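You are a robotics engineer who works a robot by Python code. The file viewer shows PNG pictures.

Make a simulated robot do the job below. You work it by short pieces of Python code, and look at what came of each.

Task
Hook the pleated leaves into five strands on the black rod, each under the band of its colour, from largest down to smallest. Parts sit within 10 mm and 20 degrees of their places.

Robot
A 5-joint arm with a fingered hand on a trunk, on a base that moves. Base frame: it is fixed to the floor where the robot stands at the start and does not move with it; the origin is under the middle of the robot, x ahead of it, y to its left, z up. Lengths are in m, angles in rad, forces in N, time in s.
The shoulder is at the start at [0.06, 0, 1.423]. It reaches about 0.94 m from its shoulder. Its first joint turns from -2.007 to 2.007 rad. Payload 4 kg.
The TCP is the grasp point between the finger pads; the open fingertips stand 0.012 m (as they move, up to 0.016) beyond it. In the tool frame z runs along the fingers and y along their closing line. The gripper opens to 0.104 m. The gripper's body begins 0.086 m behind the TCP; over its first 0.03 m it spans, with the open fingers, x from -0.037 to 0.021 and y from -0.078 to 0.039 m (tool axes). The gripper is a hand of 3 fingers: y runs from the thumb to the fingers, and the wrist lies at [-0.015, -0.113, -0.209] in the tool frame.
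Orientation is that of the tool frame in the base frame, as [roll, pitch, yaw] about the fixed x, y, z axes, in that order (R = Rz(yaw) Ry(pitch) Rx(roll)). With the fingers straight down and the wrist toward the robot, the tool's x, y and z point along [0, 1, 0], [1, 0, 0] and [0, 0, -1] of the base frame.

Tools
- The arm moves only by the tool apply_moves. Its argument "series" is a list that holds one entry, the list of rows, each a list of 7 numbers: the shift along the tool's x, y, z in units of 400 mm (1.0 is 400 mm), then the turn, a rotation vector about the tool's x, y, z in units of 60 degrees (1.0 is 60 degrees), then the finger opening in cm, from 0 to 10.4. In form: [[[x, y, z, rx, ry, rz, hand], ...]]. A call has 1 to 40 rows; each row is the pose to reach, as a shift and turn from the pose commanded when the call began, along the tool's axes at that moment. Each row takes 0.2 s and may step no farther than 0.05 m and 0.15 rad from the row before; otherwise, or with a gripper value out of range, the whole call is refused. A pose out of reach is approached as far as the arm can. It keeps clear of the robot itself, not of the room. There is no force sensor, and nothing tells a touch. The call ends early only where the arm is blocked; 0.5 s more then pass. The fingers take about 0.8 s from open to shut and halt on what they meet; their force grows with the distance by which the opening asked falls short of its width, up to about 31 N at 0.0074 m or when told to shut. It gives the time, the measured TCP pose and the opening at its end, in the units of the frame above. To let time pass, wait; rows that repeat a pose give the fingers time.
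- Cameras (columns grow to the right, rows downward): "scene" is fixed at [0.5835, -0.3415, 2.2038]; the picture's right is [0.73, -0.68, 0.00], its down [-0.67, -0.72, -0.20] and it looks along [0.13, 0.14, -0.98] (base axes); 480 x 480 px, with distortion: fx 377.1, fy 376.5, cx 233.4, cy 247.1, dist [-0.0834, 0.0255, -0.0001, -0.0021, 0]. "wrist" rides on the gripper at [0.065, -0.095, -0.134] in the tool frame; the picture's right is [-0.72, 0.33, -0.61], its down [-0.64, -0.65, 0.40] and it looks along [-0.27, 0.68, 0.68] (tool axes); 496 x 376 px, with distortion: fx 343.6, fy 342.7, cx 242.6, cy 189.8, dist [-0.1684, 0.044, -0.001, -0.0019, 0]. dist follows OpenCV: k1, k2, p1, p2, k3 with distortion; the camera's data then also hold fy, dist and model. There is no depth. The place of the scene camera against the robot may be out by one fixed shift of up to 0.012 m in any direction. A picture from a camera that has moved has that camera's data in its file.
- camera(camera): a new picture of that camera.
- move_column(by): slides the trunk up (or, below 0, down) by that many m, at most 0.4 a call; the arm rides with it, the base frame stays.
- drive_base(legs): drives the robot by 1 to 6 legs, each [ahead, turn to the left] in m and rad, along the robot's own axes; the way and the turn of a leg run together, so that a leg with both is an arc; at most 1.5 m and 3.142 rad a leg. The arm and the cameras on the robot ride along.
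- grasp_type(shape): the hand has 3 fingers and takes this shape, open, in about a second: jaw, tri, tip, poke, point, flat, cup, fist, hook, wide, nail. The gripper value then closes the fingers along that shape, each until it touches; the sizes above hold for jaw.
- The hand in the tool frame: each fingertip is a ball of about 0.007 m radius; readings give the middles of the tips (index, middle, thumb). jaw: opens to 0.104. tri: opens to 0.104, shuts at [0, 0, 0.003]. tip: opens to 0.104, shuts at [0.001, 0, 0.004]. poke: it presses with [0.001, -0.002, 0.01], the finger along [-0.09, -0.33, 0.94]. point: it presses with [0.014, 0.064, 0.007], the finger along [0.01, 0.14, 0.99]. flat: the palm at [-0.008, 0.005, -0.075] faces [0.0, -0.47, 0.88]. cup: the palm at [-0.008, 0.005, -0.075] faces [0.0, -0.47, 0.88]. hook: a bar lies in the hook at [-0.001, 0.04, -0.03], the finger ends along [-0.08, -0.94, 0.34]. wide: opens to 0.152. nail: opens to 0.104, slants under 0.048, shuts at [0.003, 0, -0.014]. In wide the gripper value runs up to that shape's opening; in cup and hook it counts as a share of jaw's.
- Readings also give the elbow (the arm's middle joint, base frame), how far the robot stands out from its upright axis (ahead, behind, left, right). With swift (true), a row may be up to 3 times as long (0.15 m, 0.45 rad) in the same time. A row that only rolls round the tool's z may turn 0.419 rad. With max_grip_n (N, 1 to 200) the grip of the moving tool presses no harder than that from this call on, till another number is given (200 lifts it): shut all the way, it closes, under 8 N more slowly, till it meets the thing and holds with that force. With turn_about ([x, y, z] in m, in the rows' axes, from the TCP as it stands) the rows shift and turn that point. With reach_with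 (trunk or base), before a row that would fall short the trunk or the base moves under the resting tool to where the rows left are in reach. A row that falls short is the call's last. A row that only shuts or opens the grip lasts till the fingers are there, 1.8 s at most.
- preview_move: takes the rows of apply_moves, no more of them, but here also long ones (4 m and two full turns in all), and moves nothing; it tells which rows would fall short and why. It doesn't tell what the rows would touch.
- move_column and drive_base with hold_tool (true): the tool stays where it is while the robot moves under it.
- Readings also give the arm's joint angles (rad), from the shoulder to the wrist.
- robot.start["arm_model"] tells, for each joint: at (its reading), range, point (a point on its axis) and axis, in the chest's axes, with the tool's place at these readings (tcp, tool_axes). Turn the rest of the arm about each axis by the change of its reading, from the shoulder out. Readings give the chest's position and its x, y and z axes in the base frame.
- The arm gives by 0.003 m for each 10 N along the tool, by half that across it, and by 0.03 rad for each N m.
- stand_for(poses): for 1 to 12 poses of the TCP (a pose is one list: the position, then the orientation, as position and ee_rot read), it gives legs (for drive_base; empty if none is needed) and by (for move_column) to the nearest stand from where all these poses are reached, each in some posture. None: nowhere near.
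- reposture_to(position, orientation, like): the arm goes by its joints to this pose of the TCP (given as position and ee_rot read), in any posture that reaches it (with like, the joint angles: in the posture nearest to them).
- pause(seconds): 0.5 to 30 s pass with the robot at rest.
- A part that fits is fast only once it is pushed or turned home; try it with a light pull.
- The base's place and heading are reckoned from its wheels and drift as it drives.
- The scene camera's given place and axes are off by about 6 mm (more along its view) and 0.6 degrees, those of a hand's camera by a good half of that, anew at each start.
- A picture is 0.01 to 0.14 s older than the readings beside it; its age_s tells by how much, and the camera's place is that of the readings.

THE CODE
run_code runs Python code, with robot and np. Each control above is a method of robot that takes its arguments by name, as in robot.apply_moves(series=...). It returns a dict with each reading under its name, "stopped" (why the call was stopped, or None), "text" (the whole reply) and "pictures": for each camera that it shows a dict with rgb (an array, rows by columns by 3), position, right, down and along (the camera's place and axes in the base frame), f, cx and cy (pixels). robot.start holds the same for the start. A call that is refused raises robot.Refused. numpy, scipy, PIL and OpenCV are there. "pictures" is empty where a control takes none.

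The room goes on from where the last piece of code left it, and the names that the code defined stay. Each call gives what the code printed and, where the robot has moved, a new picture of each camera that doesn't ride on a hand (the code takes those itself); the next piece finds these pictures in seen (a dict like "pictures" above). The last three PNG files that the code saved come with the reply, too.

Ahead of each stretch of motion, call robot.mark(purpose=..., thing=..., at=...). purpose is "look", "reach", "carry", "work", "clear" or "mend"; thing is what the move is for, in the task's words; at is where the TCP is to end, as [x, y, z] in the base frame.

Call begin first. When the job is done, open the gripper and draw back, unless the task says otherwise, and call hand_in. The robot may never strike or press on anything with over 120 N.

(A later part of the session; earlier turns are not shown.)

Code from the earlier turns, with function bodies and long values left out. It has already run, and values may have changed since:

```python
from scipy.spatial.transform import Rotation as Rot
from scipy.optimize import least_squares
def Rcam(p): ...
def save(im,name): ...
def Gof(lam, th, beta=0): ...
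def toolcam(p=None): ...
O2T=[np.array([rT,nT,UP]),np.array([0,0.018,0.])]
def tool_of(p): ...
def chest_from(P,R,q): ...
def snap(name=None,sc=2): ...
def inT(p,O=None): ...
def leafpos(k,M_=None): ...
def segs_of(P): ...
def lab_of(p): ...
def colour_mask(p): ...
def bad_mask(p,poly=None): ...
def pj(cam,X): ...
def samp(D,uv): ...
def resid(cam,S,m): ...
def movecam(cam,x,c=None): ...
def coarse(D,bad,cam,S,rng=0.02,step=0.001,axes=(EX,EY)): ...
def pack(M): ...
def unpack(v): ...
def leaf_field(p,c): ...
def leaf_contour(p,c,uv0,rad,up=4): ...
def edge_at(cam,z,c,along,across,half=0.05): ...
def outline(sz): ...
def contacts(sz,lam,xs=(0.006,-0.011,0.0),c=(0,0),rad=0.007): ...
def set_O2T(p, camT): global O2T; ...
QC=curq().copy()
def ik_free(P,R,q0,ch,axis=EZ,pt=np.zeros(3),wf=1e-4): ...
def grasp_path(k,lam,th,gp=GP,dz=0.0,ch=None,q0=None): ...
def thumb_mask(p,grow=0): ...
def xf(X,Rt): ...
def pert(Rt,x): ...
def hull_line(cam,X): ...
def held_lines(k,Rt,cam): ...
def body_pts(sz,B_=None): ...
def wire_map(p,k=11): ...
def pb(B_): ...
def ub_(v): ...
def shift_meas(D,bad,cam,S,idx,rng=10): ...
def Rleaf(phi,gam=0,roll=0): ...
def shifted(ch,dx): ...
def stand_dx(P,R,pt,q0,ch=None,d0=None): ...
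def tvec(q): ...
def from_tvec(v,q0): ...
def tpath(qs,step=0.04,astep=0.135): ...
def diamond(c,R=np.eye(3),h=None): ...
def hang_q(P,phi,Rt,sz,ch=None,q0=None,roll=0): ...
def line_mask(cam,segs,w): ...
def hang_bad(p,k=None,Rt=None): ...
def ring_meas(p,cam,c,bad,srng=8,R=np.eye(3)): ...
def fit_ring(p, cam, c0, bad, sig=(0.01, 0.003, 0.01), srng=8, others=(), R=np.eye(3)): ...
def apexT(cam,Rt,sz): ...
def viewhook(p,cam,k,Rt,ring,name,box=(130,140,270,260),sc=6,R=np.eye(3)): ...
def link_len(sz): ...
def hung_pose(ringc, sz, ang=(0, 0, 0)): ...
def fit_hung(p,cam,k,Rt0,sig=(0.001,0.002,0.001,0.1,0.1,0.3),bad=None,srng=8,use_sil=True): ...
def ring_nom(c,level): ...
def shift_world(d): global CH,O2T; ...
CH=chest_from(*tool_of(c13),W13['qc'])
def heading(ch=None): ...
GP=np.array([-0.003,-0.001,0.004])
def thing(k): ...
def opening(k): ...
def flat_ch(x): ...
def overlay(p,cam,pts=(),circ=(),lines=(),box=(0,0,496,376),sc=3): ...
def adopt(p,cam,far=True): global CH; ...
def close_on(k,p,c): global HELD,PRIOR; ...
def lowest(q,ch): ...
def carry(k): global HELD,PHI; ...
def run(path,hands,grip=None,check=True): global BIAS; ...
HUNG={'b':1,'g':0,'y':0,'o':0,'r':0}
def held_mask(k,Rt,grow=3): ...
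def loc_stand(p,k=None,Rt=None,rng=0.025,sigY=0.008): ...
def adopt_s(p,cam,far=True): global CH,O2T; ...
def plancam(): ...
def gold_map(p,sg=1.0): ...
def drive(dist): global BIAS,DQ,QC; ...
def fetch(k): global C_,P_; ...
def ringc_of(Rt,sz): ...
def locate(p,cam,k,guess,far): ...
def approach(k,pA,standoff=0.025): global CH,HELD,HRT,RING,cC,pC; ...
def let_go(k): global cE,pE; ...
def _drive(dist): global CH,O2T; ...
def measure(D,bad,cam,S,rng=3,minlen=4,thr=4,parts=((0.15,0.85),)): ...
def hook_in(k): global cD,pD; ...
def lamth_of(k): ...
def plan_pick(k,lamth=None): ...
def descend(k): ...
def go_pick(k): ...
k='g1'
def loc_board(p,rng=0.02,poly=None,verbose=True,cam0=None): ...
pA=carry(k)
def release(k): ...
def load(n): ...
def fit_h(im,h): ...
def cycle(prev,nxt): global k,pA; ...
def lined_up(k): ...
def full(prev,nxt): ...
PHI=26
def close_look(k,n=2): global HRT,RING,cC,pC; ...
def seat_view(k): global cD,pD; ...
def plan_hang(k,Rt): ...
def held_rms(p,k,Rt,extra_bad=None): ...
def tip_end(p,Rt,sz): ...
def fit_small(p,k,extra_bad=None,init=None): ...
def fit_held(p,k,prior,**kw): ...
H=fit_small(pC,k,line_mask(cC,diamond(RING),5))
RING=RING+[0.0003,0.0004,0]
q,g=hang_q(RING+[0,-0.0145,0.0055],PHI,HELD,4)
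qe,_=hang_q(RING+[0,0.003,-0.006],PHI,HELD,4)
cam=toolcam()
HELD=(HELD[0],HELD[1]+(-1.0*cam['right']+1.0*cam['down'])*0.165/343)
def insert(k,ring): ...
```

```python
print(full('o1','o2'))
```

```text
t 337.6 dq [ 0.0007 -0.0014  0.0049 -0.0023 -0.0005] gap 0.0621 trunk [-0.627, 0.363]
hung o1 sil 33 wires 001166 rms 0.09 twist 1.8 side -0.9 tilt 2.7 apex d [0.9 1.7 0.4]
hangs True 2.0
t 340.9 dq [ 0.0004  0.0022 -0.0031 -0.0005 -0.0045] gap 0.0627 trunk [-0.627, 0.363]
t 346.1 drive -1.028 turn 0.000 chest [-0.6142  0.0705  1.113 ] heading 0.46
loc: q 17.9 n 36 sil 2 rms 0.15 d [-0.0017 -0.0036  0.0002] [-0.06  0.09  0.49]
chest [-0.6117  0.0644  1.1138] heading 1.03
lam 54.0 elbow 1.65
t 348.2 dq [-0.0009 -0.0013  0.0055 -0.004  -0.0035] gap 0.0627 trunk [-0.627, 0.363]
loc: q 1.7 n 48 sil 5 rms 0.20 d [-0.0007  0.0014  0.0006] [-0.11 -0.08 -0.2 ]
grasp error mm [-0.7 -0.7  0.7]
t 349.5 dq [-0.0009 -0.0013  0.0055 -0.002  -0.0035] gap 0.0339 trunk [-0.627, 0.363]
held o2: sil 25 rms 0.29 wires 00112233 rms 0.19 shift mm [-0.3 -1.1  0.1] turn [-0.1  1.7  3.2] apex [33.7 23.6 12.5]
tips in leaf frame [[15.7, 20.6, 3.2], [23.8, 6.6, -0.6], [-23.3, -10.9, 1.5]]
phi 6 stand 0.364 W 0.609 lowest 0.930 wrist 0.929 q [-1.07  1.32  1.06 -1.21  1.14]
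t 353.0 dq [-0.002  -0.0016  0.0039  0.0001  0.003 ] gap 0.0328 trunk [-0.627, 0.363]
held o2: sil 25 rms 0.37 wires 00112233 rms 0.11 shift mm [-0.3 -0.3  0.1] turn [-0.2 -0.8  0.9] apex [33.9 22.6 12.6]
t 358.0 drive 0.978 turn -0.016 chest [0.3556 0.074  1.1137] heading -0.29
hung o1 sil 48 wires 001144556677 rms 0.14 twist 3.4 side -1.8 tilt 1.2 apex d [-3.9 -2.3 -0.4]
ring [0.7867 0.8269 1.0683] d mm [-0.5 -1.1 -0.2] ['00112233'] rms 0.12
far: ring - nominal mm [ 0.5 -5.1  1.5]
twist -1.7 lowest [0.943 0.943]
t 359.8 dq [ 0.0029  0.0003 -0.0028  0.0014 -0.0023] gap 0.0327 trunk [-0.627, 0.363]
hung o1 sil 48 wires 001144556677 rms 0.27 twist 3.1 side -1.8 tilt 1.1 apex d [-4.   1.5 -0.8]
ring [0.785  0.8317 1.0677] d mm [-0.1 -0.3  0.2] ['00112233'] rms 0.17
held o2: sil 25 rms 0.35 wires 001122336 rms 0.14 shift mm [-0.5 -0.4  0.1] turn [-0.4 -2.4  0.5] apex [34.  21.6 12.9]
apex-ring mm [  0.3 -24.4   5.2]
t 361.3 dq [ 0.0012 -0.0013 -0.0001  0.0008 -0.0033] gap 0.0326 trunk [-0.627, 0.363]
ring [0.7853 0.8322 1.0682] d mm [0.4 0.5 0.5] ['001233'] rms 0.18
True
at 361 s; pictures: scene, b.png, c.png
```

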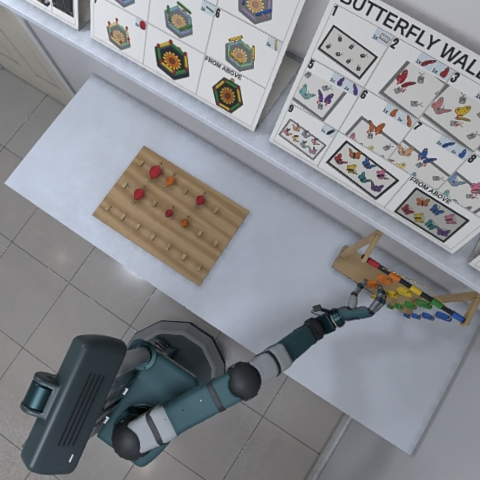

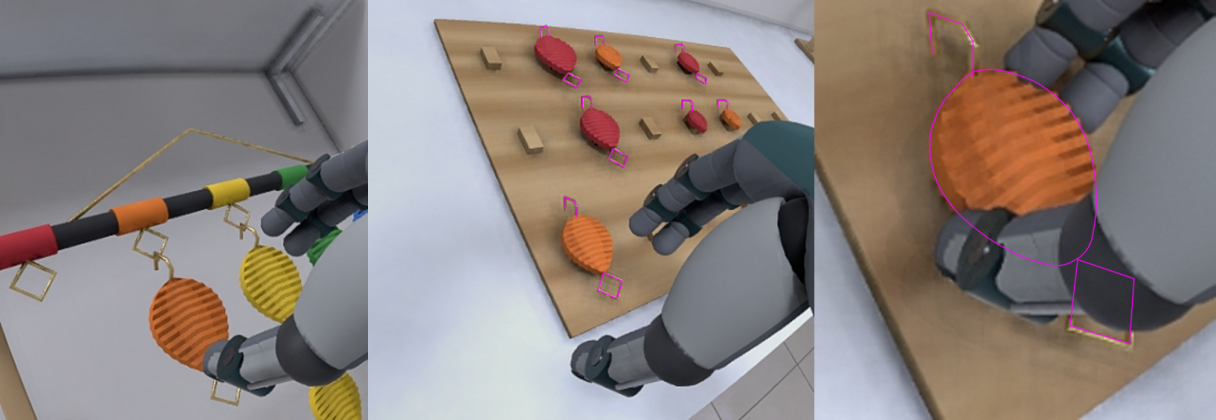

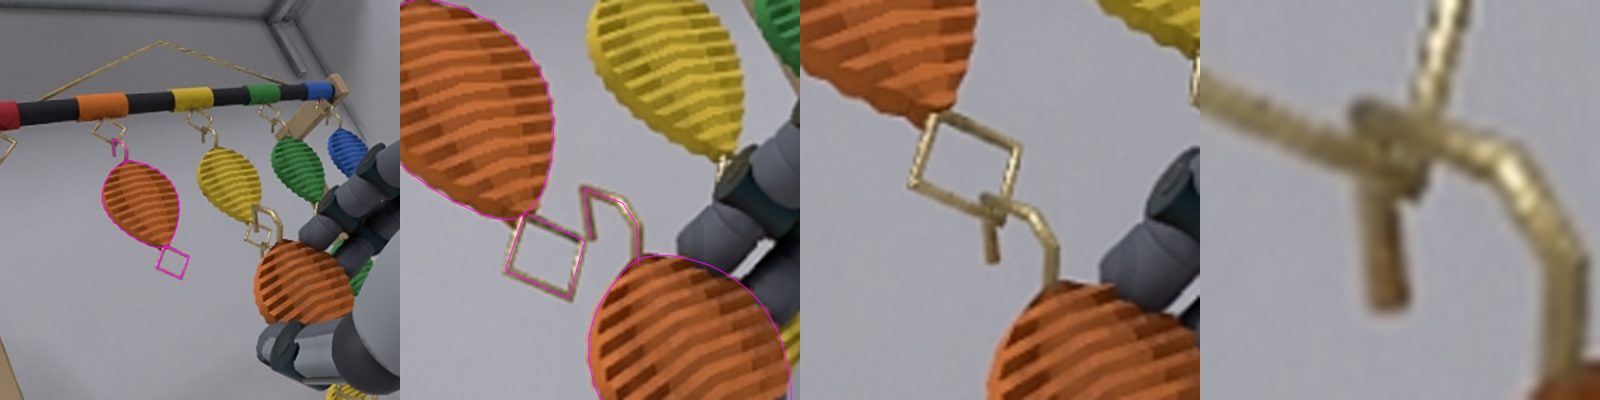

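```python
print(full('o2','o3'))
```

```text
t 363.6 dq [ 0.0036 -0.0014 -0.0016  0.0045 -0.0002] gap 0.0548 trunk [-0.627, 0.363]
hung o2 sil 35 wires 001156677 rms 0.16 twist 0.5 side 2.4 tilt 4.2 apex d [-0.1  2.4  0.8]
hangs True 2.5
t 366.4 dq [ 0.0019  0.0011 -0.0018  0.0035 -0.0027] gap 0.0549 trunk [-0.627, 0.363]
t 370.5 drive -0.795 turn 0.007 chest [-0.4314  0.0732  1.1138] heading 0.11
loc: q 17.6 n 27 sil 3 rms 0.16 d [-0.0063 -0.0019 -0.0002] [-0.04  0.07  0.39]
chest [-0.4312  0.0697  1.1144] heading 0.67
lam 47.2 elbow 0.60
t 373.3 dq [-0.0018  0.0004  0.0014 -0.0007  0.0025] gap 0.0549 trunk [-0.627, 0.363]
loc: q 3.1 n 12 sil 2 rms 0.26 d [-0.0016  0.0002 -0.0007] [ 0.01 -0.45 -0.47]
grasp error mm [ 0.4 -0.1 -1.1]
t 374.4 dq [-0.0018 -0.0016  0.0014 -0.0007  0.0025] gap 0.0252 trunk [-0.627, 0.363]
held o3: sil 23 rms 0.63 wires 001122366 rms 0.55 shift mm [ 0.2 -3.9 -0.9] turn [ 1.3 -1.3  7.1] apex [26.9 19.8 11.7]
  small: residuals [-0.1  0.1 -0.3  0.3] apex [27.2 19.7 11.9] nominal [26.7 26.3 11.7]
tips in leaf frame [[11.9, 20.5, 1.6], [21.1, 7.5, -2.3], [-18.2, -7.5, 2.5]]
phi 8 stand 0.458 W 0.574 lowest 0.848 wrist 0.847 q [-1.18  1.44  1.1  -1.37  1.11]
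t 377.7 dq [-0.0042 -0.0043  0.0057  0.0021 -0.0019] gap 0.0239 trunk [-0.627, 0.363]
held o3: sil 23 rms 0.44 wires 00112233 rms 0.28 shift mm [ 0.4 -3.7 -0.9] turn [ 1.4 -1.3  7.4] apex [27.  19.9 11.6]
  small: residuals [-0.4 -0.3 -0.1 -0.2 -0.5] apex [26.9 19.8 11.8] nominal [26.7 26.3 11.7]
t 382.5 drive 0.899 turn 0.000 chest [0.4666 0.0771 1.1136] heading -0.33
hung o2 sil 48 wires 001144556677 rms 0.23 twist -0.3 side 0.9 tilt 0.6 apex d [ -4.7 -12.   -3. ]
ring [0.7933 0.817  0.9818] d mm [-0.9 -2.2  0.1] ['00112233'] rms 0.14
far: ring - nominal mm [  7.1 -15.    2.1]
twist -0.8 lowest [0.862 0.862]
t 384.2 dq [ 0.0009  0.0033 -0.0049 -0.0006 -0.0002] gap 0.0225 trunk [-0.627, 0.363]
hung o2 sil 48 wires 001144556677 rms 0.20 twist 0.3 side 1.0 tilt 1.2 apex d [1.2 3.6 0.5]
ring [0.7851 0.8321 0.9821] d mm [-0.9 -1.7 -0.3] ['00112233'] rms 0.17
held o3: sil 23 rms 0.42 wires 0011223366 rms 0.24 shift mm [-0.5 -3.8 -0.7] turn [ 0.9 -0.8  4.8] apex [26.5 20.7 11.6]
  small: residuals [-0.8 -0.7 -0.4 -0.3 -1.3] apex [26.  20.4 11.8] nominal [26.7 26.3 11.7]
apex-ring mm [  2.1 -24.9   4.3]
t 385.7 dq [ 0.0013 -0.0008 -0.0007  0.0047  0.0017] gap 0.0236 trunk [-0.627, 0.363]
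ring [0.7851 0.8322 0.982 ] d mm [ 0.   0.  -0.1] ['0011233'] rms 0.17
True
at 386 s; pictures: scene, b.png, c.png
```

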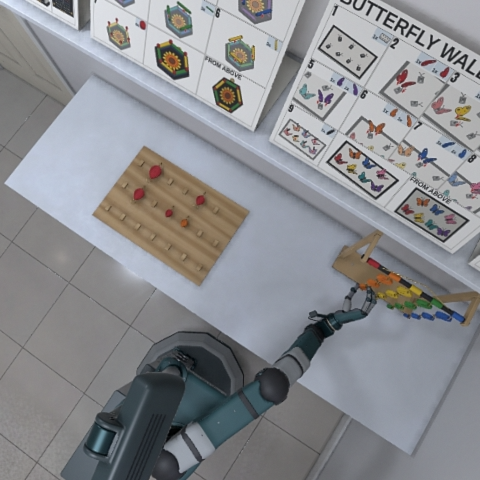

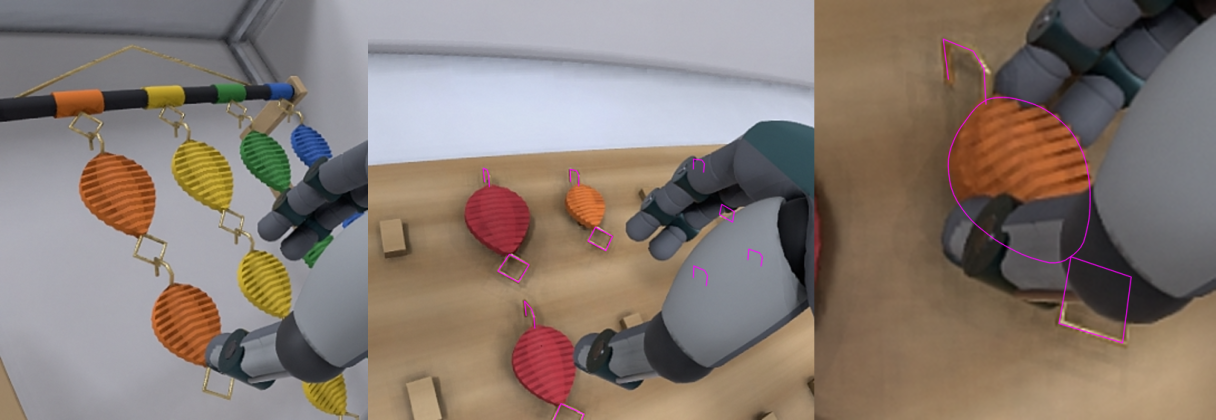

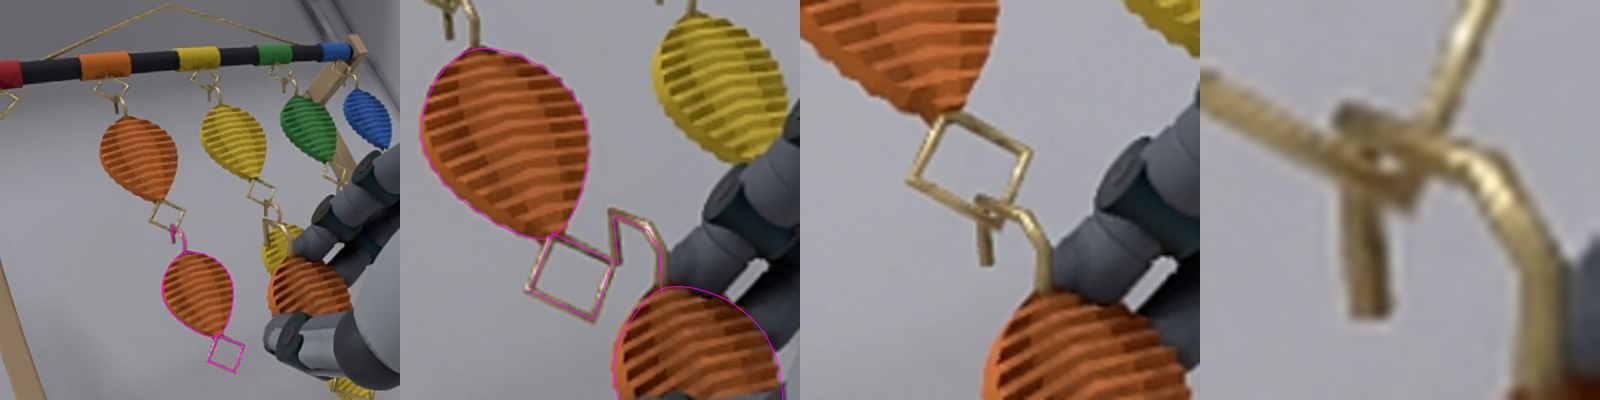

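```python
def loc_rod(p,cam,bad,rng=0.02):
    D=gold_map(p,0.7);g=cam
    S=np.concatenate([diamond(ring_nom(c_,0)) for c_ in 'bgyor'])
    for r_ in (4,3,2.5,2):
        m=measure(D,bad,cam,S,r_,thr=2.5,minlen=3,parts=((0.1,0.5),(0.5,0.9)))
        sg=m[:,0].astype(int)%4;hung=np.array([HUNG['bgyor'[int(i)//4]]>0 for i in m[:,0]])
        m=m[~(hung&(((sg==1)&(m[:,1]>0.5))|((sg==2)&(m[:,1]<0.5))))]
        def f(x):
            c=movecam(cam,x);rv=Rot.from_matrix(Rcam(c)@Rcam(g).T).as_rotvec()
            return np.r_[resid(c,S,m),0.3*(c['position']-g['position'])/[0.01,0.01,0.003],0.3*rv/[0.003,0.003,0.02]]
        o=least_squares(f,np.zeros(6),loss='soft_l1',f_scale=0.4,x_scale=1e-3);cam=movecam(cam,o.x)
    print('rod:',np.bincount(m[:,0].astype(int)//4,minlength=5),'rms %.2f'%np.sqrt(np.mean(o.fun[:-6]**2)),'d',((cam['position']-g['position'])*1000).round(1),np.degrees(Rot.from_matrix(Rcam(cam)@Rcam(g).T).as_rotvec()).round(2))
    return cam
bad=hang_bad(pA,k,HELD)|held_mask(k,HELD)
cR_=loc_rod(pA,inT(pA),bad)
print('chest',chest_from(*tool_of(cR_),pA['qc'])[0],'heading %.2f'%np.degrees(heading(chest_from(*tool_of(cR_),pA['qc']))))
def survey(p,cam,ks,bad):
    out={};L_=[]
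    for kk in ks:
        sz=int(kk[1]);R0_=hung_pose(ring_nom(kk[0],sz-1),sz);uv=pj(cam,R0_[1])
        if not(10<uv[0]<486 and 10<uv[1]<366) or thumb_mask(p,2)[int(uv[1]),int(uv[0])]: continue
        R_=fit_hung(p,cam,kk,R0_,sig=(0.004,0.004,0.001,0.05,0.05,0.2),bad=bad);out[kk]=R_
        v=R0_[1]-cam['position'];v[2]=0;v/=np.linalg.norm(v);d=R_[1]-R0_[1]
        print('   ',kk,'offset mm',(d*1000).round(1),'across view %.1f'%(1000*(d[0]*v[1]-d[1]*v[0])));L_+=held_lines(kk,R_,cam)
    return out,L_
out,L_=survey(pA,cR_,['o1','o2','y1','y2','g1','b1'],bad)
save(overlay(pA,cR_,lines=L_+[s_ for c_ in 'bgyor' for s_ in diamond(ring_nom(c_,0))],box=(0,40,320,340),sc=3),'a.png')
```

```text
rod: [4 6 6 6 3] rms 0.19 d [ 2.4 -6.3 -1.5] [-0.01  0.02  0.56]
chest [0.4689 0.0827 1.1112] heading 0.25
hung o1 sil 48 wires 001144556677 rms 0.11 twist 1.0 side -1.6 tilt 1.0 apex d [-0.   0.4  0.4]
    o1 offset mm [ 1.4 -0.5  0.4] across view 1.4
hung o2 sil 48 wires 001144556677 rms 0.22 twist 0.4 side 1.2 tilt 1.4 apex d [ 2.4 -2.1  0.4]
    o2 offset mm [ 1.4 -3.2  0.4] across view 2.4
hung y1 sil 48 wires 001144556677 rms 0.19 twist 1.1 side -1.4 tilt -0.7 apex d [0.8 1.4 0.8]
    y1 offset mm [2.  2.  0.8] across view 0.6
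hung y2 sil 48 wires  rms 0.41 twist -10.1 side -48.1 tilt -58.4 apex d [35.9 75.8 -0.5]
    y2 offset mm [ 60.3 111.1  29.3] across view -9.3
hung g1 sil 48 wires 001144556677 rms 0.18 twist -0.6 side -1.1 tilt -1.0 apex d [-1.3 -1.7 -0.8]
    g1 offset mm [-0.4 -0.8 -0.7] across view 0.2
hung b1 sil 48 wires 00 rms 0.12 twist -0.2 side -0.7 tilt -0.9 apex d [-2.5 -1.9 -1. ]
    b1 offset mm [-1.8 -1.1 -1. ] across view -0.4
at 386 s; pictures: a.png
```

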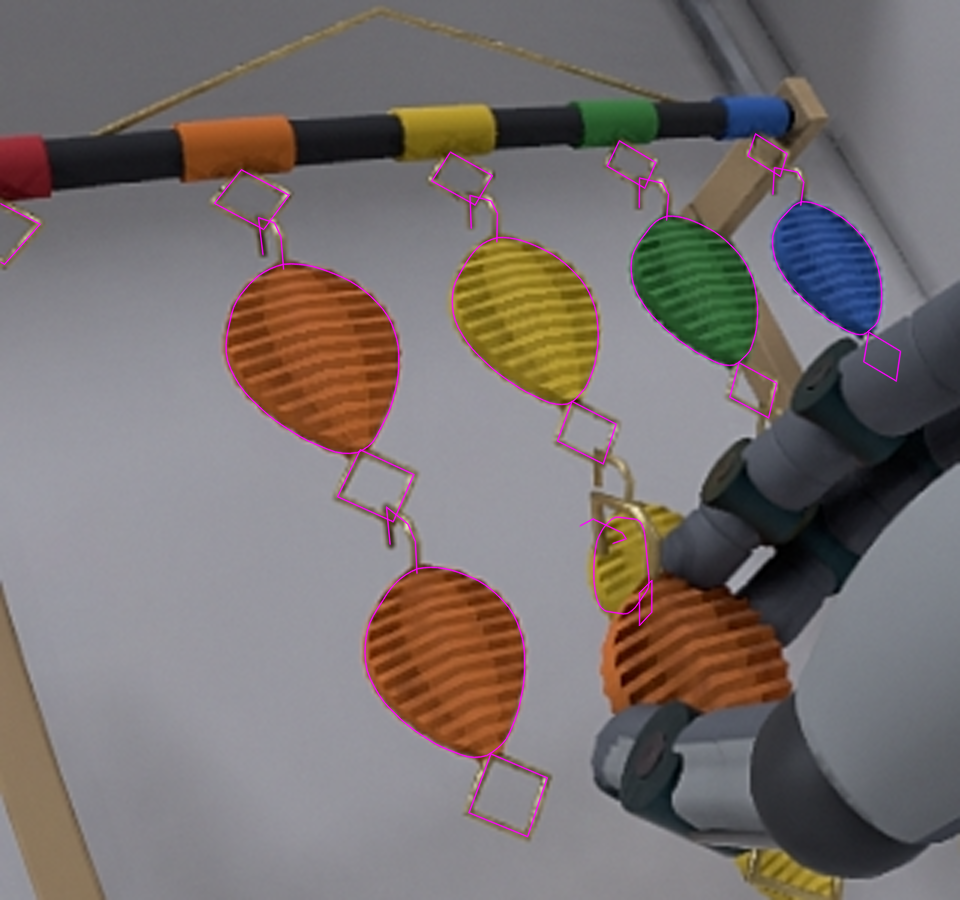

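```python
def turn_world(a):
    global CH,O2T
    R=Rot.from_euler('z',a).as_matrix();c=CH[0].copy()
    CH=(c,R@CH[1]);O2T=[R@O2T[0],c+R@(O2T[1]-c)]
FIX=[np.radians(0.55),-0.009]
_go_pick=go_pick
def go_pick(k):
    global FIX
    turn_world(FIX[0]);shift_world(np.array([0,FIX[1],0]));FIX=[np.radians(0.45),0.0]
    return _go_pick(k)
for lt in ((55,12),(55,10),(53,9),(52,8),(50,6),(54,8)):
    try:
        x,qp,qg=plan_pick('o4',lt);G=Gof(*lt);print(lt,round(x,3),qg.round(2),'W %.3f'%stand_dx(leafpos('o4'),G,GP,None,flat_ch(0.))[1],end=' ');plan_hang('o4',(G.T,GP))
    except AssertionError as e: print(lt,'no',e)
```

```text
(55, 12) -0.418 [-0.88  1.28  0.88  0.3   0.34] W 0.651 phi 22 stand 0.443 W 0.555 lowest 0.811 wrist 0.835 q [-1.16  1.44  1.17 -1.19  0.98]
(55, 10) -0.465 [-0.84  1.47  0.5   0.51  0.29] W 0.683 phi 21 stand 0.428 W 0.561 lowest 0.812 wrist 0.837 q [-1.14  1.44  1.14 -1.16  0.97]
(53, 9) -0.452 [-0.85  1.41  0.62  0.46  0.26] W 0.676 phi 21 stand 0.435 W 0.558 lowest 0.812 wrist 0.838 q [-1.15  1.43  1.16 -1.17  0.93]
(52, 8) -0.459 [-0.85  1.45  0.54  0.5   0.23] W 0.682 phi 20 stand 0.434 W 0.559 lowest 0.811 wrist 0.836 q [-1.15  1.44  1.15 -1.18  0.91]
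(50, 6) no (np.float64(0.000637900527675114), np.float64(0.6923113507615158))
(54, 8) no (np.float64(0.007566275782415498), np.float64(0.7068378404161141))
at 386 s; pictures: none, as the robot has not moved
```

```python
print(cycle('o3','o4'))
```

```text
t 388.0 dq [ 0.0017 -0.0005  0.0015  0.0012 -0.0032] gap 0.047 trunk [-0.627, 0.363]
hung o3 sil 38 wires 0011556677 rms 0.21 twist -1.6 side 0.7 tilt 0.6 apex d [ 0.9  4.3 -0.1]
hangs True 4.4
t 390.9 dq [ 0.0023  0.0043 -0.0049  0.0052 -0.0025] gap 0.0489 trunk [-0.627, 0.363]
t 395.4 drive -0.880 turn 0.000 chest [-0.4161  0.0823  1.1132] heading 0.05
loc: q 20.9 n 25 sil 3 rms 0.14 d [ 0.0075 -0.0114  0.0007] [-0.06 -0.    0.62]
chest [-0.4009  0.0654  1.1121] heading 0.84
lam 53.4 elbow 0.89
t 397.6 dq [-0.0014 -0.0007  0.0006 -0.0003  0.0027] gap 0.0489 trunk [-0.627, 0.363]
loc: q 2.6 n 26 sil 3 rms 0.22 d [-0.0021 -0.0007 -0.0009] [ 0.03 -0.41  0.1 ]
grasp error mm [ 0.1  0.2 -0.2]
t 398.9 dq [-0.0014 -0.0007  0.0006 -0.0003  0.0027] gap 0.0203 trunk [-0.627, 0.363]
held o4: sil 23 rms 0.56 wires 00112233 rms 0.27 shift mm [ 0.7 -0.7 -0.2] turn [ 0.3 -0.6  3.1] apex [26.  19.2 10.2]
  small: residuals [-0.5 -0.2 -0.3 -0.  -0.6] apex [25.6 19.  10.3] nominal [25.9 20.7 10.1]
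tips in leaf frame [[8.5, 17.9, 2.4], [18.0, 4.0, -1.4], [-16.7, -5.7, 0.7]]
phi 21 stand 0.435 W 0.559 lowest 0.812 wrist 0.835 q [-1.15  1.44  1.16 -1.18  1.01]
t 402.2 dq [-0.0006 -0.0021  0.0018  0.0003  0.0023] gap 0.0195 trunk [-0.627, 0.363]
held o4: sil 24 rms 0.48 wires 00112233 rms 0.29 shift mm [ 1.4 -0.7 -0.3] turn [ 0.4 -0.5  3.4] apex [25.7 19.6 10.1]
  small: residuals [-0.2 -0.1 -0.  -0.1 -0.3] apex [25.6 19.5 10.2] nominal [25.9 20.7 10.1]
t 406.7 drive 0.838 turn -0.011 chest [0.44   0.0724 1.1124] heading -0.02
hung o3 sil 48 wires 001144556677 rms 0.26 twist -0.7 side 0.4 tilt 0.1 apex d [-1.  -3.6 -0.5]
ring [0.7874 0.8276 0.9025] d mm [-0.3 -0.6  0.3] ['00112233'] rms 0.03
far: ring - nominal mm [ 1.2 -4.4  0.8]
twist -0.1 lowest [0.824 0.848]
t 408.3 dq [ 0.0007  0.0052 -0.0056 -0.0048  0.0002] gap 0.0182 trunk [-0.627, 0.363]
hung o3 sil 48 wires 001144556677 rms 0.28 twist 0.2 side 0.1 tilt -0.4 apex d [-0.1 -0.7  0.3]
ring [0.7859 0.8319 0.9029] d mm [-0.1  0.   0.2] ['00112233'] rms 0.03
held o4: sil 24 rms 0.54 wires 00112233 rms 0.16 shift mm [ 0.6 -1.4 -0.3] turn [ 0.3 -0.5  2.6] apex [25.3 19.  10.1]
  small: residuals [-0.2 -0.1 -0.2  0.  -0.3] apex [25.2 18.9 10.1] nominal [25.9 20.7 10.1]
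apex-ring mm [  0.  -25.1   3.9]
True
at 408 s; pictures: scene, b.png, a.png
```

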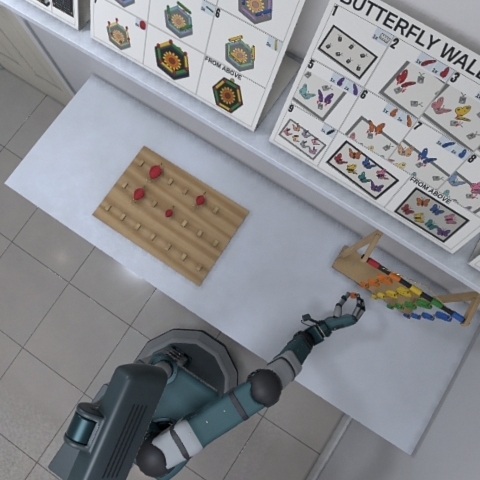

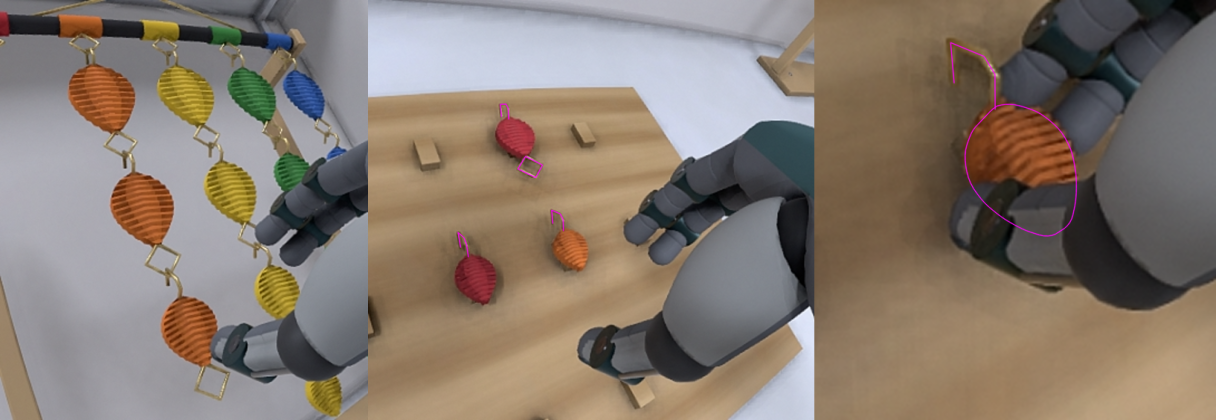

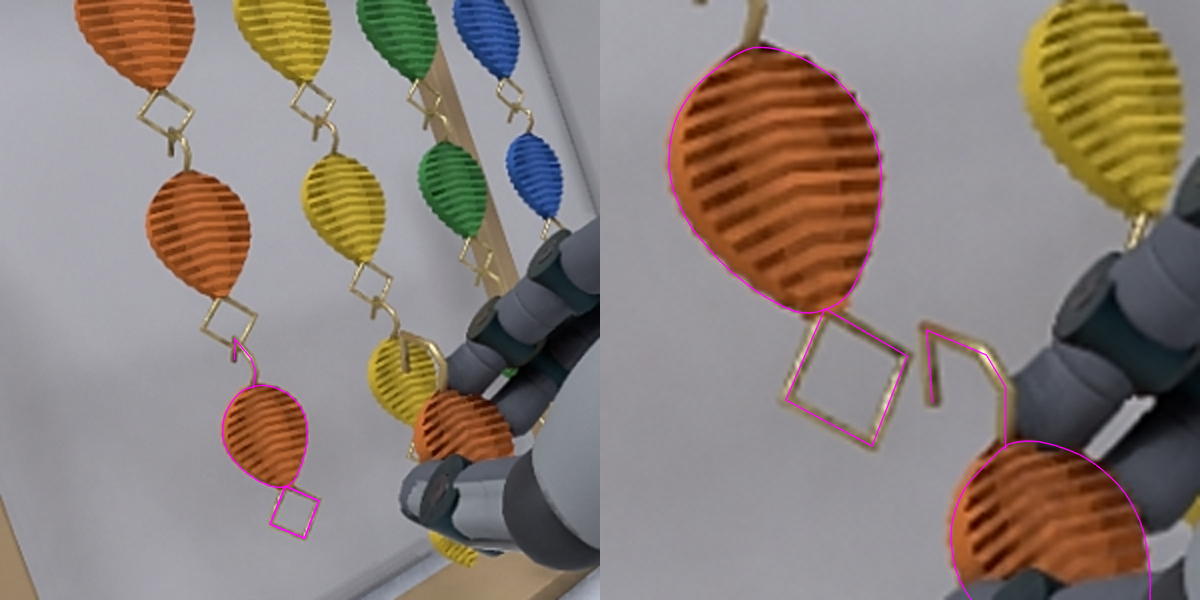

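```python
print(lined_up(k));hook_in(k)
```

```text
True
t 409.8 dq [ 0.0012  0.0014 -0.0032  0.0007 -0.003 ] gap 0.0182 trunk [-0.627, 0.363]
ring [0.7859 0.8318 0.9027] d mm [-0.1 -0.1 -0.2] ['0012233'] rms 0.06
at 410 s; pictures: scene, a.png
```

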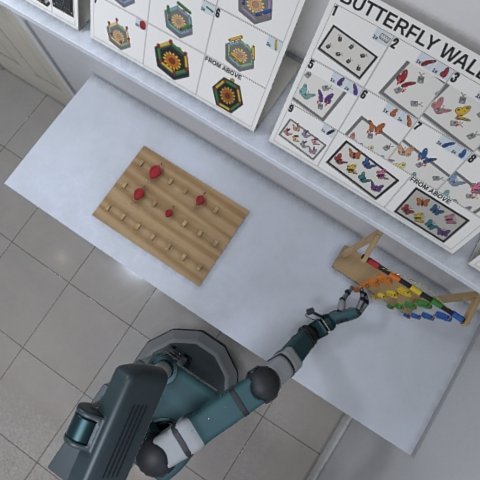

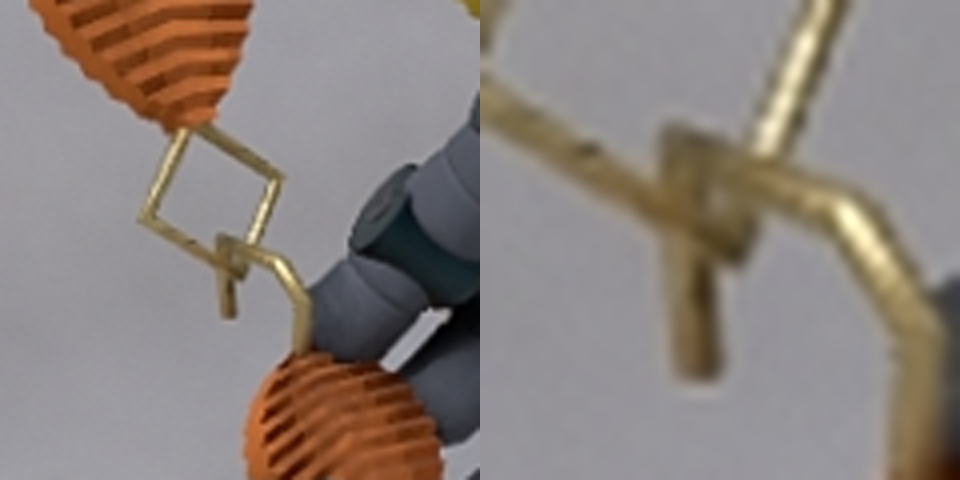

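```python
print(cycle('o4','r1'))
```

```text
t 412.4 dq [ 0.0002  0.0003 -0.0013  0.0029 -0.003 ] gap 0.039 trunk [-0.627, 0.363]
hung o4 sil 48 wires 0011 rms 0.20 twist 3.4 side -3.3 tilt -3.7 apex d [0.1 0.2 1. ]
hangs True 1.0
t 414.7 dq [-0.0001  0.001  -0.0008  0.0006 -0.0027] gap 0.07 trunk [-0.627, 0.363]
t 419.5 drive -0.951 turn -0.011 chest [-0.5209  0.0809  1.1132] heading -0.88
loc: q 29.8 n 19 sil 1 rms 0.15 d [ 0.0042 -0.0028  0.0009] [ 0.05 -0.02  0.47]
chest [-0.5108  0.0764  1.1119] heading -0.36
lam 47.9 elbow 0.63
t 421.5 dq [ 0.0008  0.0006 -0.0021  0.0028  0.0016] gap 0.07 trunk [-0.627, 0.363]
loc: q 2.9 n 8 sil 1 rms 0.11 d [-0.0007  0.      0.0002] [ 0.02 -0.02  0.13]
grasp error mm [0.7 0.1 0.1]
t 422.8 dq [ 0.0008  0.0006 -0.0041  0.0028  0.0016] gap 0.0405 trunk [-0.627, 0.363]
held r1: sil 25 rms 0.39 wires 00112233566 rms 0.20 shift mm [-0.4 -1.   0.2] turn [1.2 1.  1.8] apex [33.8 29.8 13.6]
tips in leaf frame [[16.5, 25.7, 2.2], [27.2, 13.5, -1.8], [-22.6, -15.8, 1.4]]
phi 6 stand 0.406 W 0.574 lowest 1.008 wrist 1.007 q [-1.2   1.05  1.38 -1.33  1.03]
t 426.3 dq [ 0.0023 -0.002   0.0021  0.0016 -0.0006] gap 0.0402 trunk [-0.627, 0.363]
held r1: sil 25 rms 0.42 wires 00112233566 rms 0.13 shift mm [-0.1 -0.8 -0.3] turn [-0.8 -1.   0.4] apex [33.2 29.  14.5]
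t 431.3 drive 0.915 turn 0.008 chest [0.4119 0.0754 1.113 ] heading 0.23
ring [0.7218 0.8346 1.163 ] d mm [1.2 2.6 1. ] ['00112233'] rms 0.06
far: ring - nominal mm [ 4.2  2.6 -0. ]
twist -1.1 lowest [1.017 1.017]
t 432.4 dq [-0.0006 -0.0005 -0.0005 -0.0006 -0.0032] gap 0.0402 trunk [-0.627, 0.363]
ring [0.7189 0.8333 1.1626] d mm [ 1.3  1.3 -0.4] ['0012233'] rms 0.09
held r1: sil 25 rms 0.39 wires 00113566 rms 0.11 shift mm [-0.   0.   0.1] turn [-0.   0.1 -0.1] apex [33.2 29.1 14.4]
apex-ring mm [ -1.2 -26.4   5.4]
True
at 432 s; pictures: scene, b.png, a.png
```

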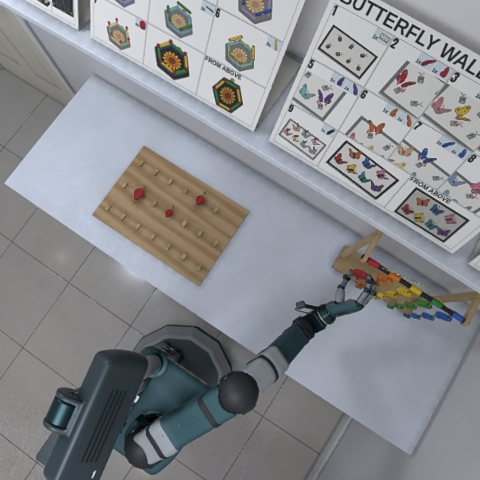

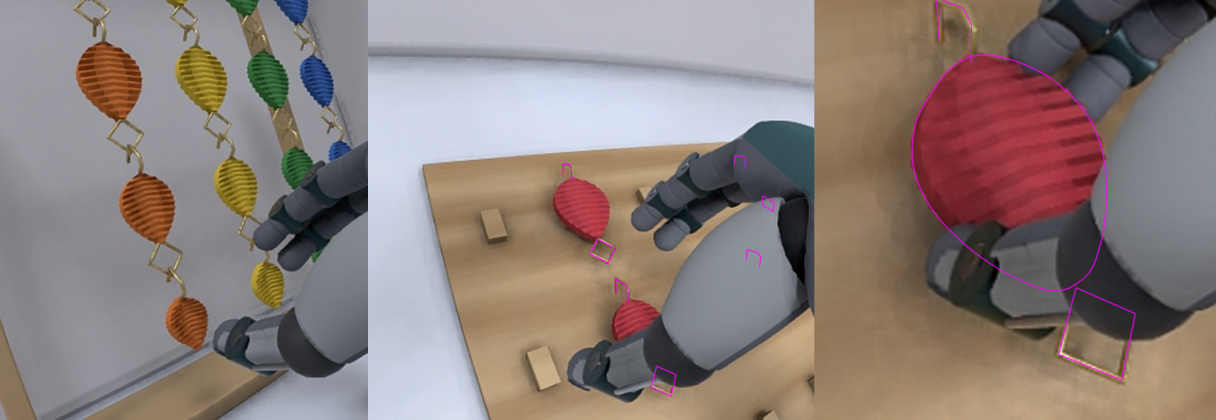

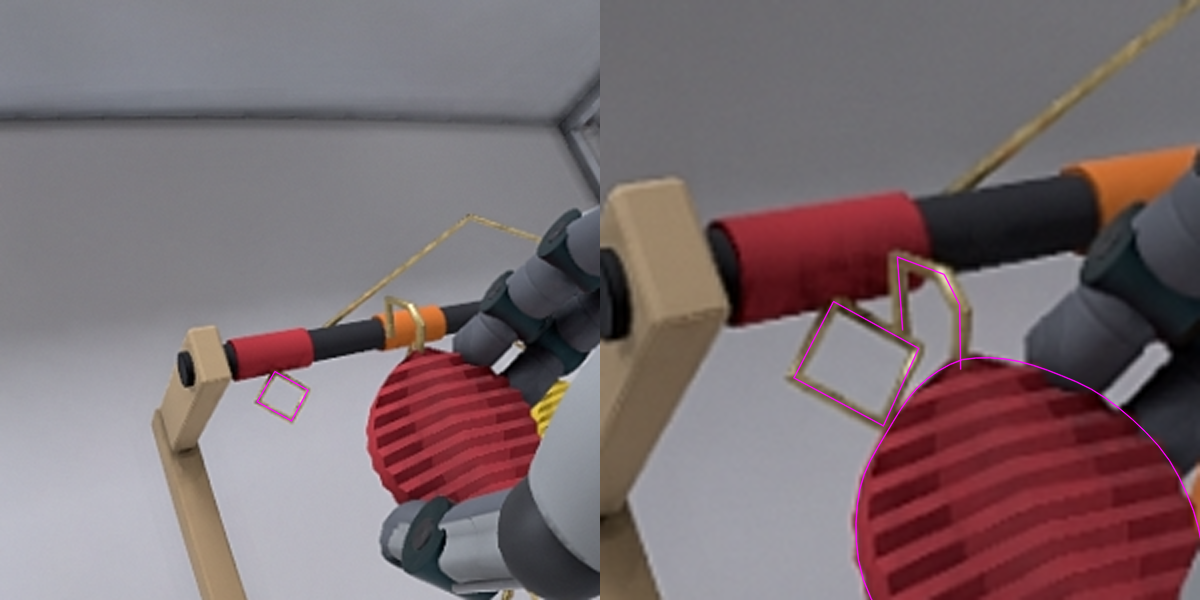

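```python
print(lined_up(k));RING=RING-[0.0003,0.0006,0.0002];hook_in(k)
```

```text
True
t 433.8 dq [-0.0021  0.002  -0.0047 -0.0015  0.0026] gap 0.0402 trunk [-0.627, 0.363]
ring [0.7188 0.8328 1.1626] d mm [0.2 0.1 0.2] ['001233'] rms 0.09
at 434 s; pictures: scene, a.png
```

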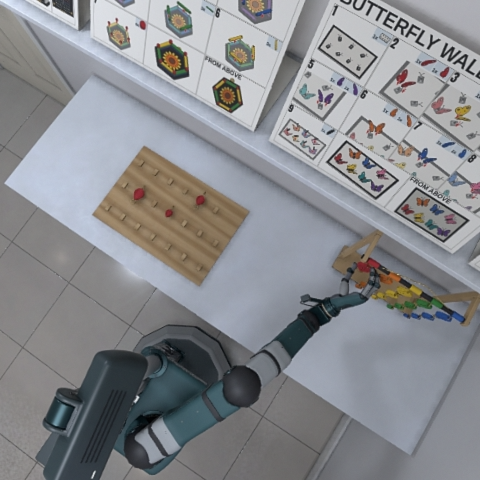

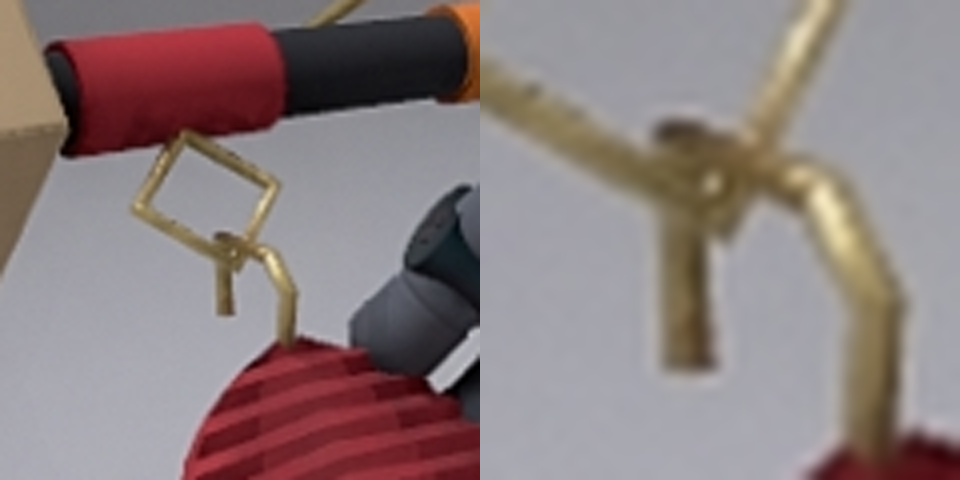

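```python
print(full('r1','r2'))
```

```text
t 436.7 dq [-0.0003  0.0007  0.0002 -0.0021  0.0027] gap 0.0621 trunk [-0.627, 0.363]
hung r1 sil 33 wires 0011667 rms 0.09 twist 1.0 side -2.1 tilt 1.5 apex d [-0.   0.6  1.5]
hangs True 1.6
t 439.8 dq [-0.0007 -0.0027  0.0071 -0.0048  0.0045] gap 0.063 trunk [-0.627, 0.363]
t 445.0 drive -1.042 turn -0.017 chest [-0.6409  0.0649  1.1135] heading -0.52
loc: q 26.3 n 16 sil 1 rms 0.11 d [-0.0026  0.0136 -0.0007] [-0.04  0.08 -0.16]
chest [-0.6433  0.0774  1.1133] heading -0.60
lam 55.3 elbow 0.82
t 446.7 dq [ 0.0012 -0.0014  0.0019 -0.0039 -0.001 ] gap 0.063 trunk [-0.627, 0.363]
loc: q 2.3 n 15 sil 2 rms 0.13 d [-0.0005 -0.0007  0.0007] [-0.01  0.01 -0.15]
grasp error mm [ 0.6 -0.  -0.5]
t 448.0 dq [-0.0008 -0.0014 -0.0001 -0.0039 -0.001 ] gap 0.0325 trunk [-0.627, 0.363]
held r2: sil 25 rms 0.31 wires 001122366 rms 0.18 shift mm [-0.7 -1.   0.6] turn [ 0.4 -0.3  0.9] apex [34.2 22.5 10.7]
tips in leaf frame [[17.3, 21.0, 0.6], [24.2, 6.3, -2.9], [-22.2, -11.2, 0.6]]
phi 6 stand 0.337 W 0.593 lowest 0.930 wrist 0.930 q [-1.12  1.27  1.17 -1.26  1.12]
t 451.4 dq [-0.0014  0.0007 -0.0032 -0.0008 -0.0023] gap 0.0319 trunk [-0.627, 0.363]
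held r2: sil 25 rms 0.30 wires 0011223366 rms 0.08 shift mm [-0.  -0.4  0.1] turn [-1.5  0.1  1.7] apex [34.3 21.1 11.9]
t 456.4 drive 0.981 turn 0.014 chest [0.3308 0.0603 1.1125] heading -0.50
hung r1 sil 48 wires 001144556677 rms 0.18 twist 1.2 side -2.1 tilt 1.1 apex d [-7.3 -9.1 -2.4]
ring [0.715  0.8221 1.0678] d mm [0.4 0.8 0.4] ['00112233'] rms 0.14
far: ring - nominal mm [-2.6 -9.9  1. ]
twist 0.3 lowest [0.939 0.939]
t 457.6 dq [-0.0005 -0.0025  0.0029 -0.004  -0.0006] gap 0.031 trunk [-0.627, 0.363]
hung r1 sil 48 wires 001144556677 rms 0.30 twist 1.5 side -2.0 tilt 1.3 apex d [-2.6  1.  -1.7]
ring [0.7191 0.8327 1.0669] d mm [1.  1.7 0.7] ['00112233'] rms 0.17
held r2: sil 25 rms 0.21 wires 0011223366 rms 0.16 shift mm [-0.6 -0.2  0.2] turn [ 1.7  1.2 -1. ] apex [34.4 21.2 10.3]
apex-ring mm [ -1.3 -27.3   5.9]
t 459.2 dq [ 0.0002 -0.0006  0.0018 -0.0015 -0.0042] gap 0.031 trunk [-0.627, 0.363]
ring [0.7186 0.833  1.0667] d mm [-0.6  0.3 -0.2] ['0012233'] rms 0.16
True
at 459 s; pictures: scene, b.png, c.png
```

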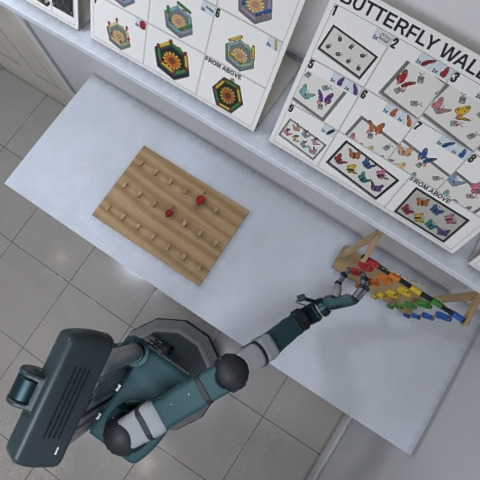

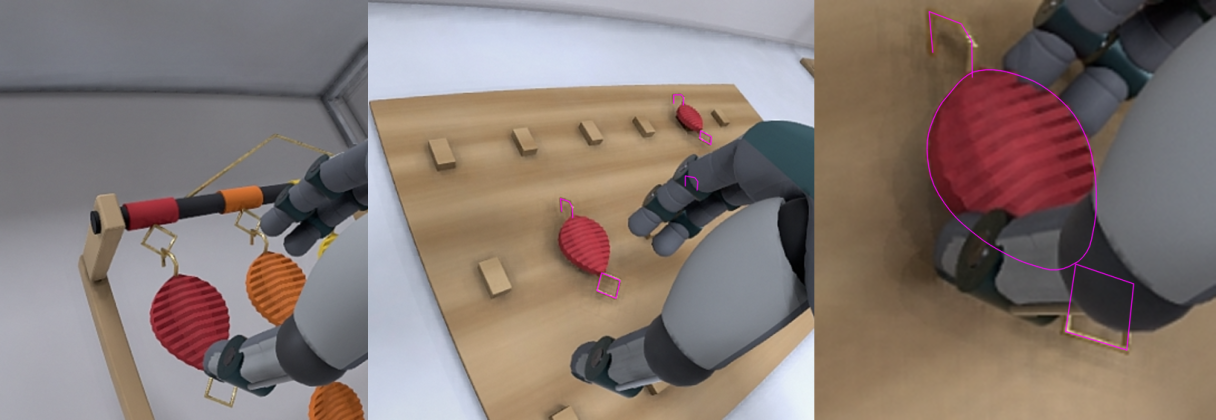

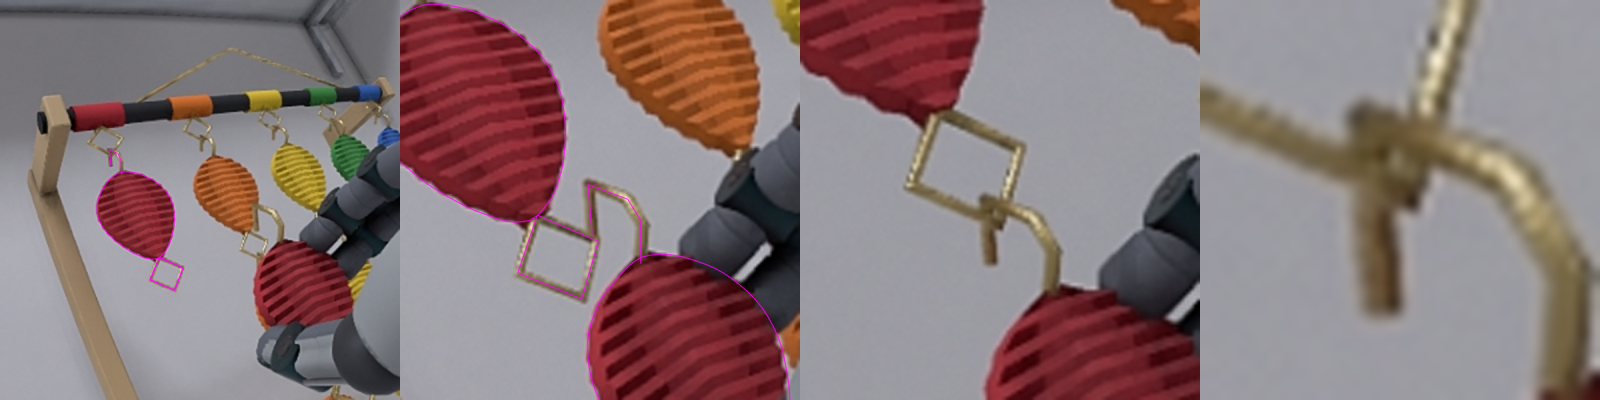

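```python
print(full('r2','r3'))
```

```text
t 461.5 dq [-0.0002 -0.003   0.0012  0.0015 -0.0021] gap 0.0544 trunk [-0.627, 0.363]
hung r2 sil 36 wires 001156677 rms 0.11 twist -0.9 side -0.6 tilt 2.7 apex d [-0.2  1.1  0.6]
hangs True 1.3
t 464.1 dq [-0.0001 -0.0006 -0.0008  0.0013 -0.0017] gap 0.0545 trunk [-0.627, 0.363]
t 467.7 drive -0.628 turn 0.000 chest [-0.2945  0.0739  1.1144] heading -0.26
loc: q 28.8 n 19 sil 2 rms 0.16 d [ 0.0076 -0.0045  0.0007] [ 0.06 -0.03 -0.26]
chest [-0.2877  0.0715  1.1125] heading -0.40
lam 47.2 elbow 0.61
t 469.6 dq [-0.0008  0.0089 -0.0146  0.01    0.0045] gap 0.0545 trunk [-0.626, 0.364]
loc: q 2.8 n 8 sil 1 rms 0.17 d [0.0008 0.0012 0.0006] [ 0.03 -0.01 -0.04]
grasp error mm [-0.2  0.8 -0.8]
t 470.9 dq [-0.0008  0.0089 -0.0136  0.008   0.0045] gap 0.0276 trunk [-0.626, 0.364]
held r3: sil 25 rms 0.37 wires 00112233 rms 0.22 shift mm [ 0.8 -0.6 -0.3] turn [ 0.7 -0.8  3.8] apex [26.2 24.4 11.4]
  small: residuals [-0.2 -0.2 -0.1 -0.1 -0.3] apex [26.  24.3 11.5] nominal [25.5 26.3 11.3]
tips in leaf frame [[9.0, 21.0, 1.3], [19.6, 8.1, -3.0], [-19.2, -9.6, 2.3]]
phi 9 stand 0.422 W 0.562 lowest 0.845 wrist 0.845 q [-1.22  1.43  1.14 -1.43  1.04]
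t 474.2 dq [-0.001  -0.0013  0.004  -0.0033 -0.0006] gap 0.026 trunk [-0.626, 0.364]
held r3: sil 24 rms 0.55 wires 00112233 rms 0.41 shift mm [ 1.1 -1.1 -0.4] turn [ 1.  -0.7  4.4] apex [26.  24.  11.2]
  small: residuals [-0.4 -0.3 -0.  -0.2 -0.5] apex [26.1 23.9 11.4] nominal [25.5 26.3 11.3]
t 478.3 drive 0.711 turn 0.012 chest [0.4242 0.0673 1.1141] heading -0.21
hung r2 sil 48 wires 1144556677 rms 0.21 twist 0.1 side -1.4 tilt 0.7 apex d [-0.9 -2.5 -0.1]
ring [0.7223 0.8279 0.9817] d mm [-0.3 -0.7  0.1] ['00112233'] rms 0.12
far: ring - nominal mm [ 4.7 -4.1  2. ]
twist -0.2 lowest [0.861 0.86 ]
t 479.4 dq [-0.0013  0.0006  0.0029 -0.0016  0.0026] gap 0.0271 trunk [-0.627, 0.363]
hung r2 sil 48 wires 00114556677 rms 0.15 twist -0.0 side -1.1 tilt 1.7 apex d [-0.1  2.3 -0.1]
ring [0.7194 0.8326 0.982 ] d mm [0.4 0.7 0.3] ['0112233'] rms 0.17
held r3: sil 24 rms 0.46 wires 00112233 rms 0.33 shift mm [ 0.9 -1.3 -0.4] turn [ 0.8 -0.7  4. ] apex [25.8 24.  11.3]
  small: residuals [-0.3  0.3 -0. ] apex [25.7 23.9 11.4] nominal [25.5 26.3 11.3]
apex-ring mm [ -1.6 -25.5   4.5]
t 480.9 dq [0.0006 0.0005 0.0007 0.002  0.0002] gap 0.0271 trunk [-0.627, 0.363]
ring [0.7194 0.8326 0.9815] d mm [ 0.  -0.  -0.5] ['001233'] rms 0.12
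True
at 481 s; pictures: scene, b.png, c.png
```

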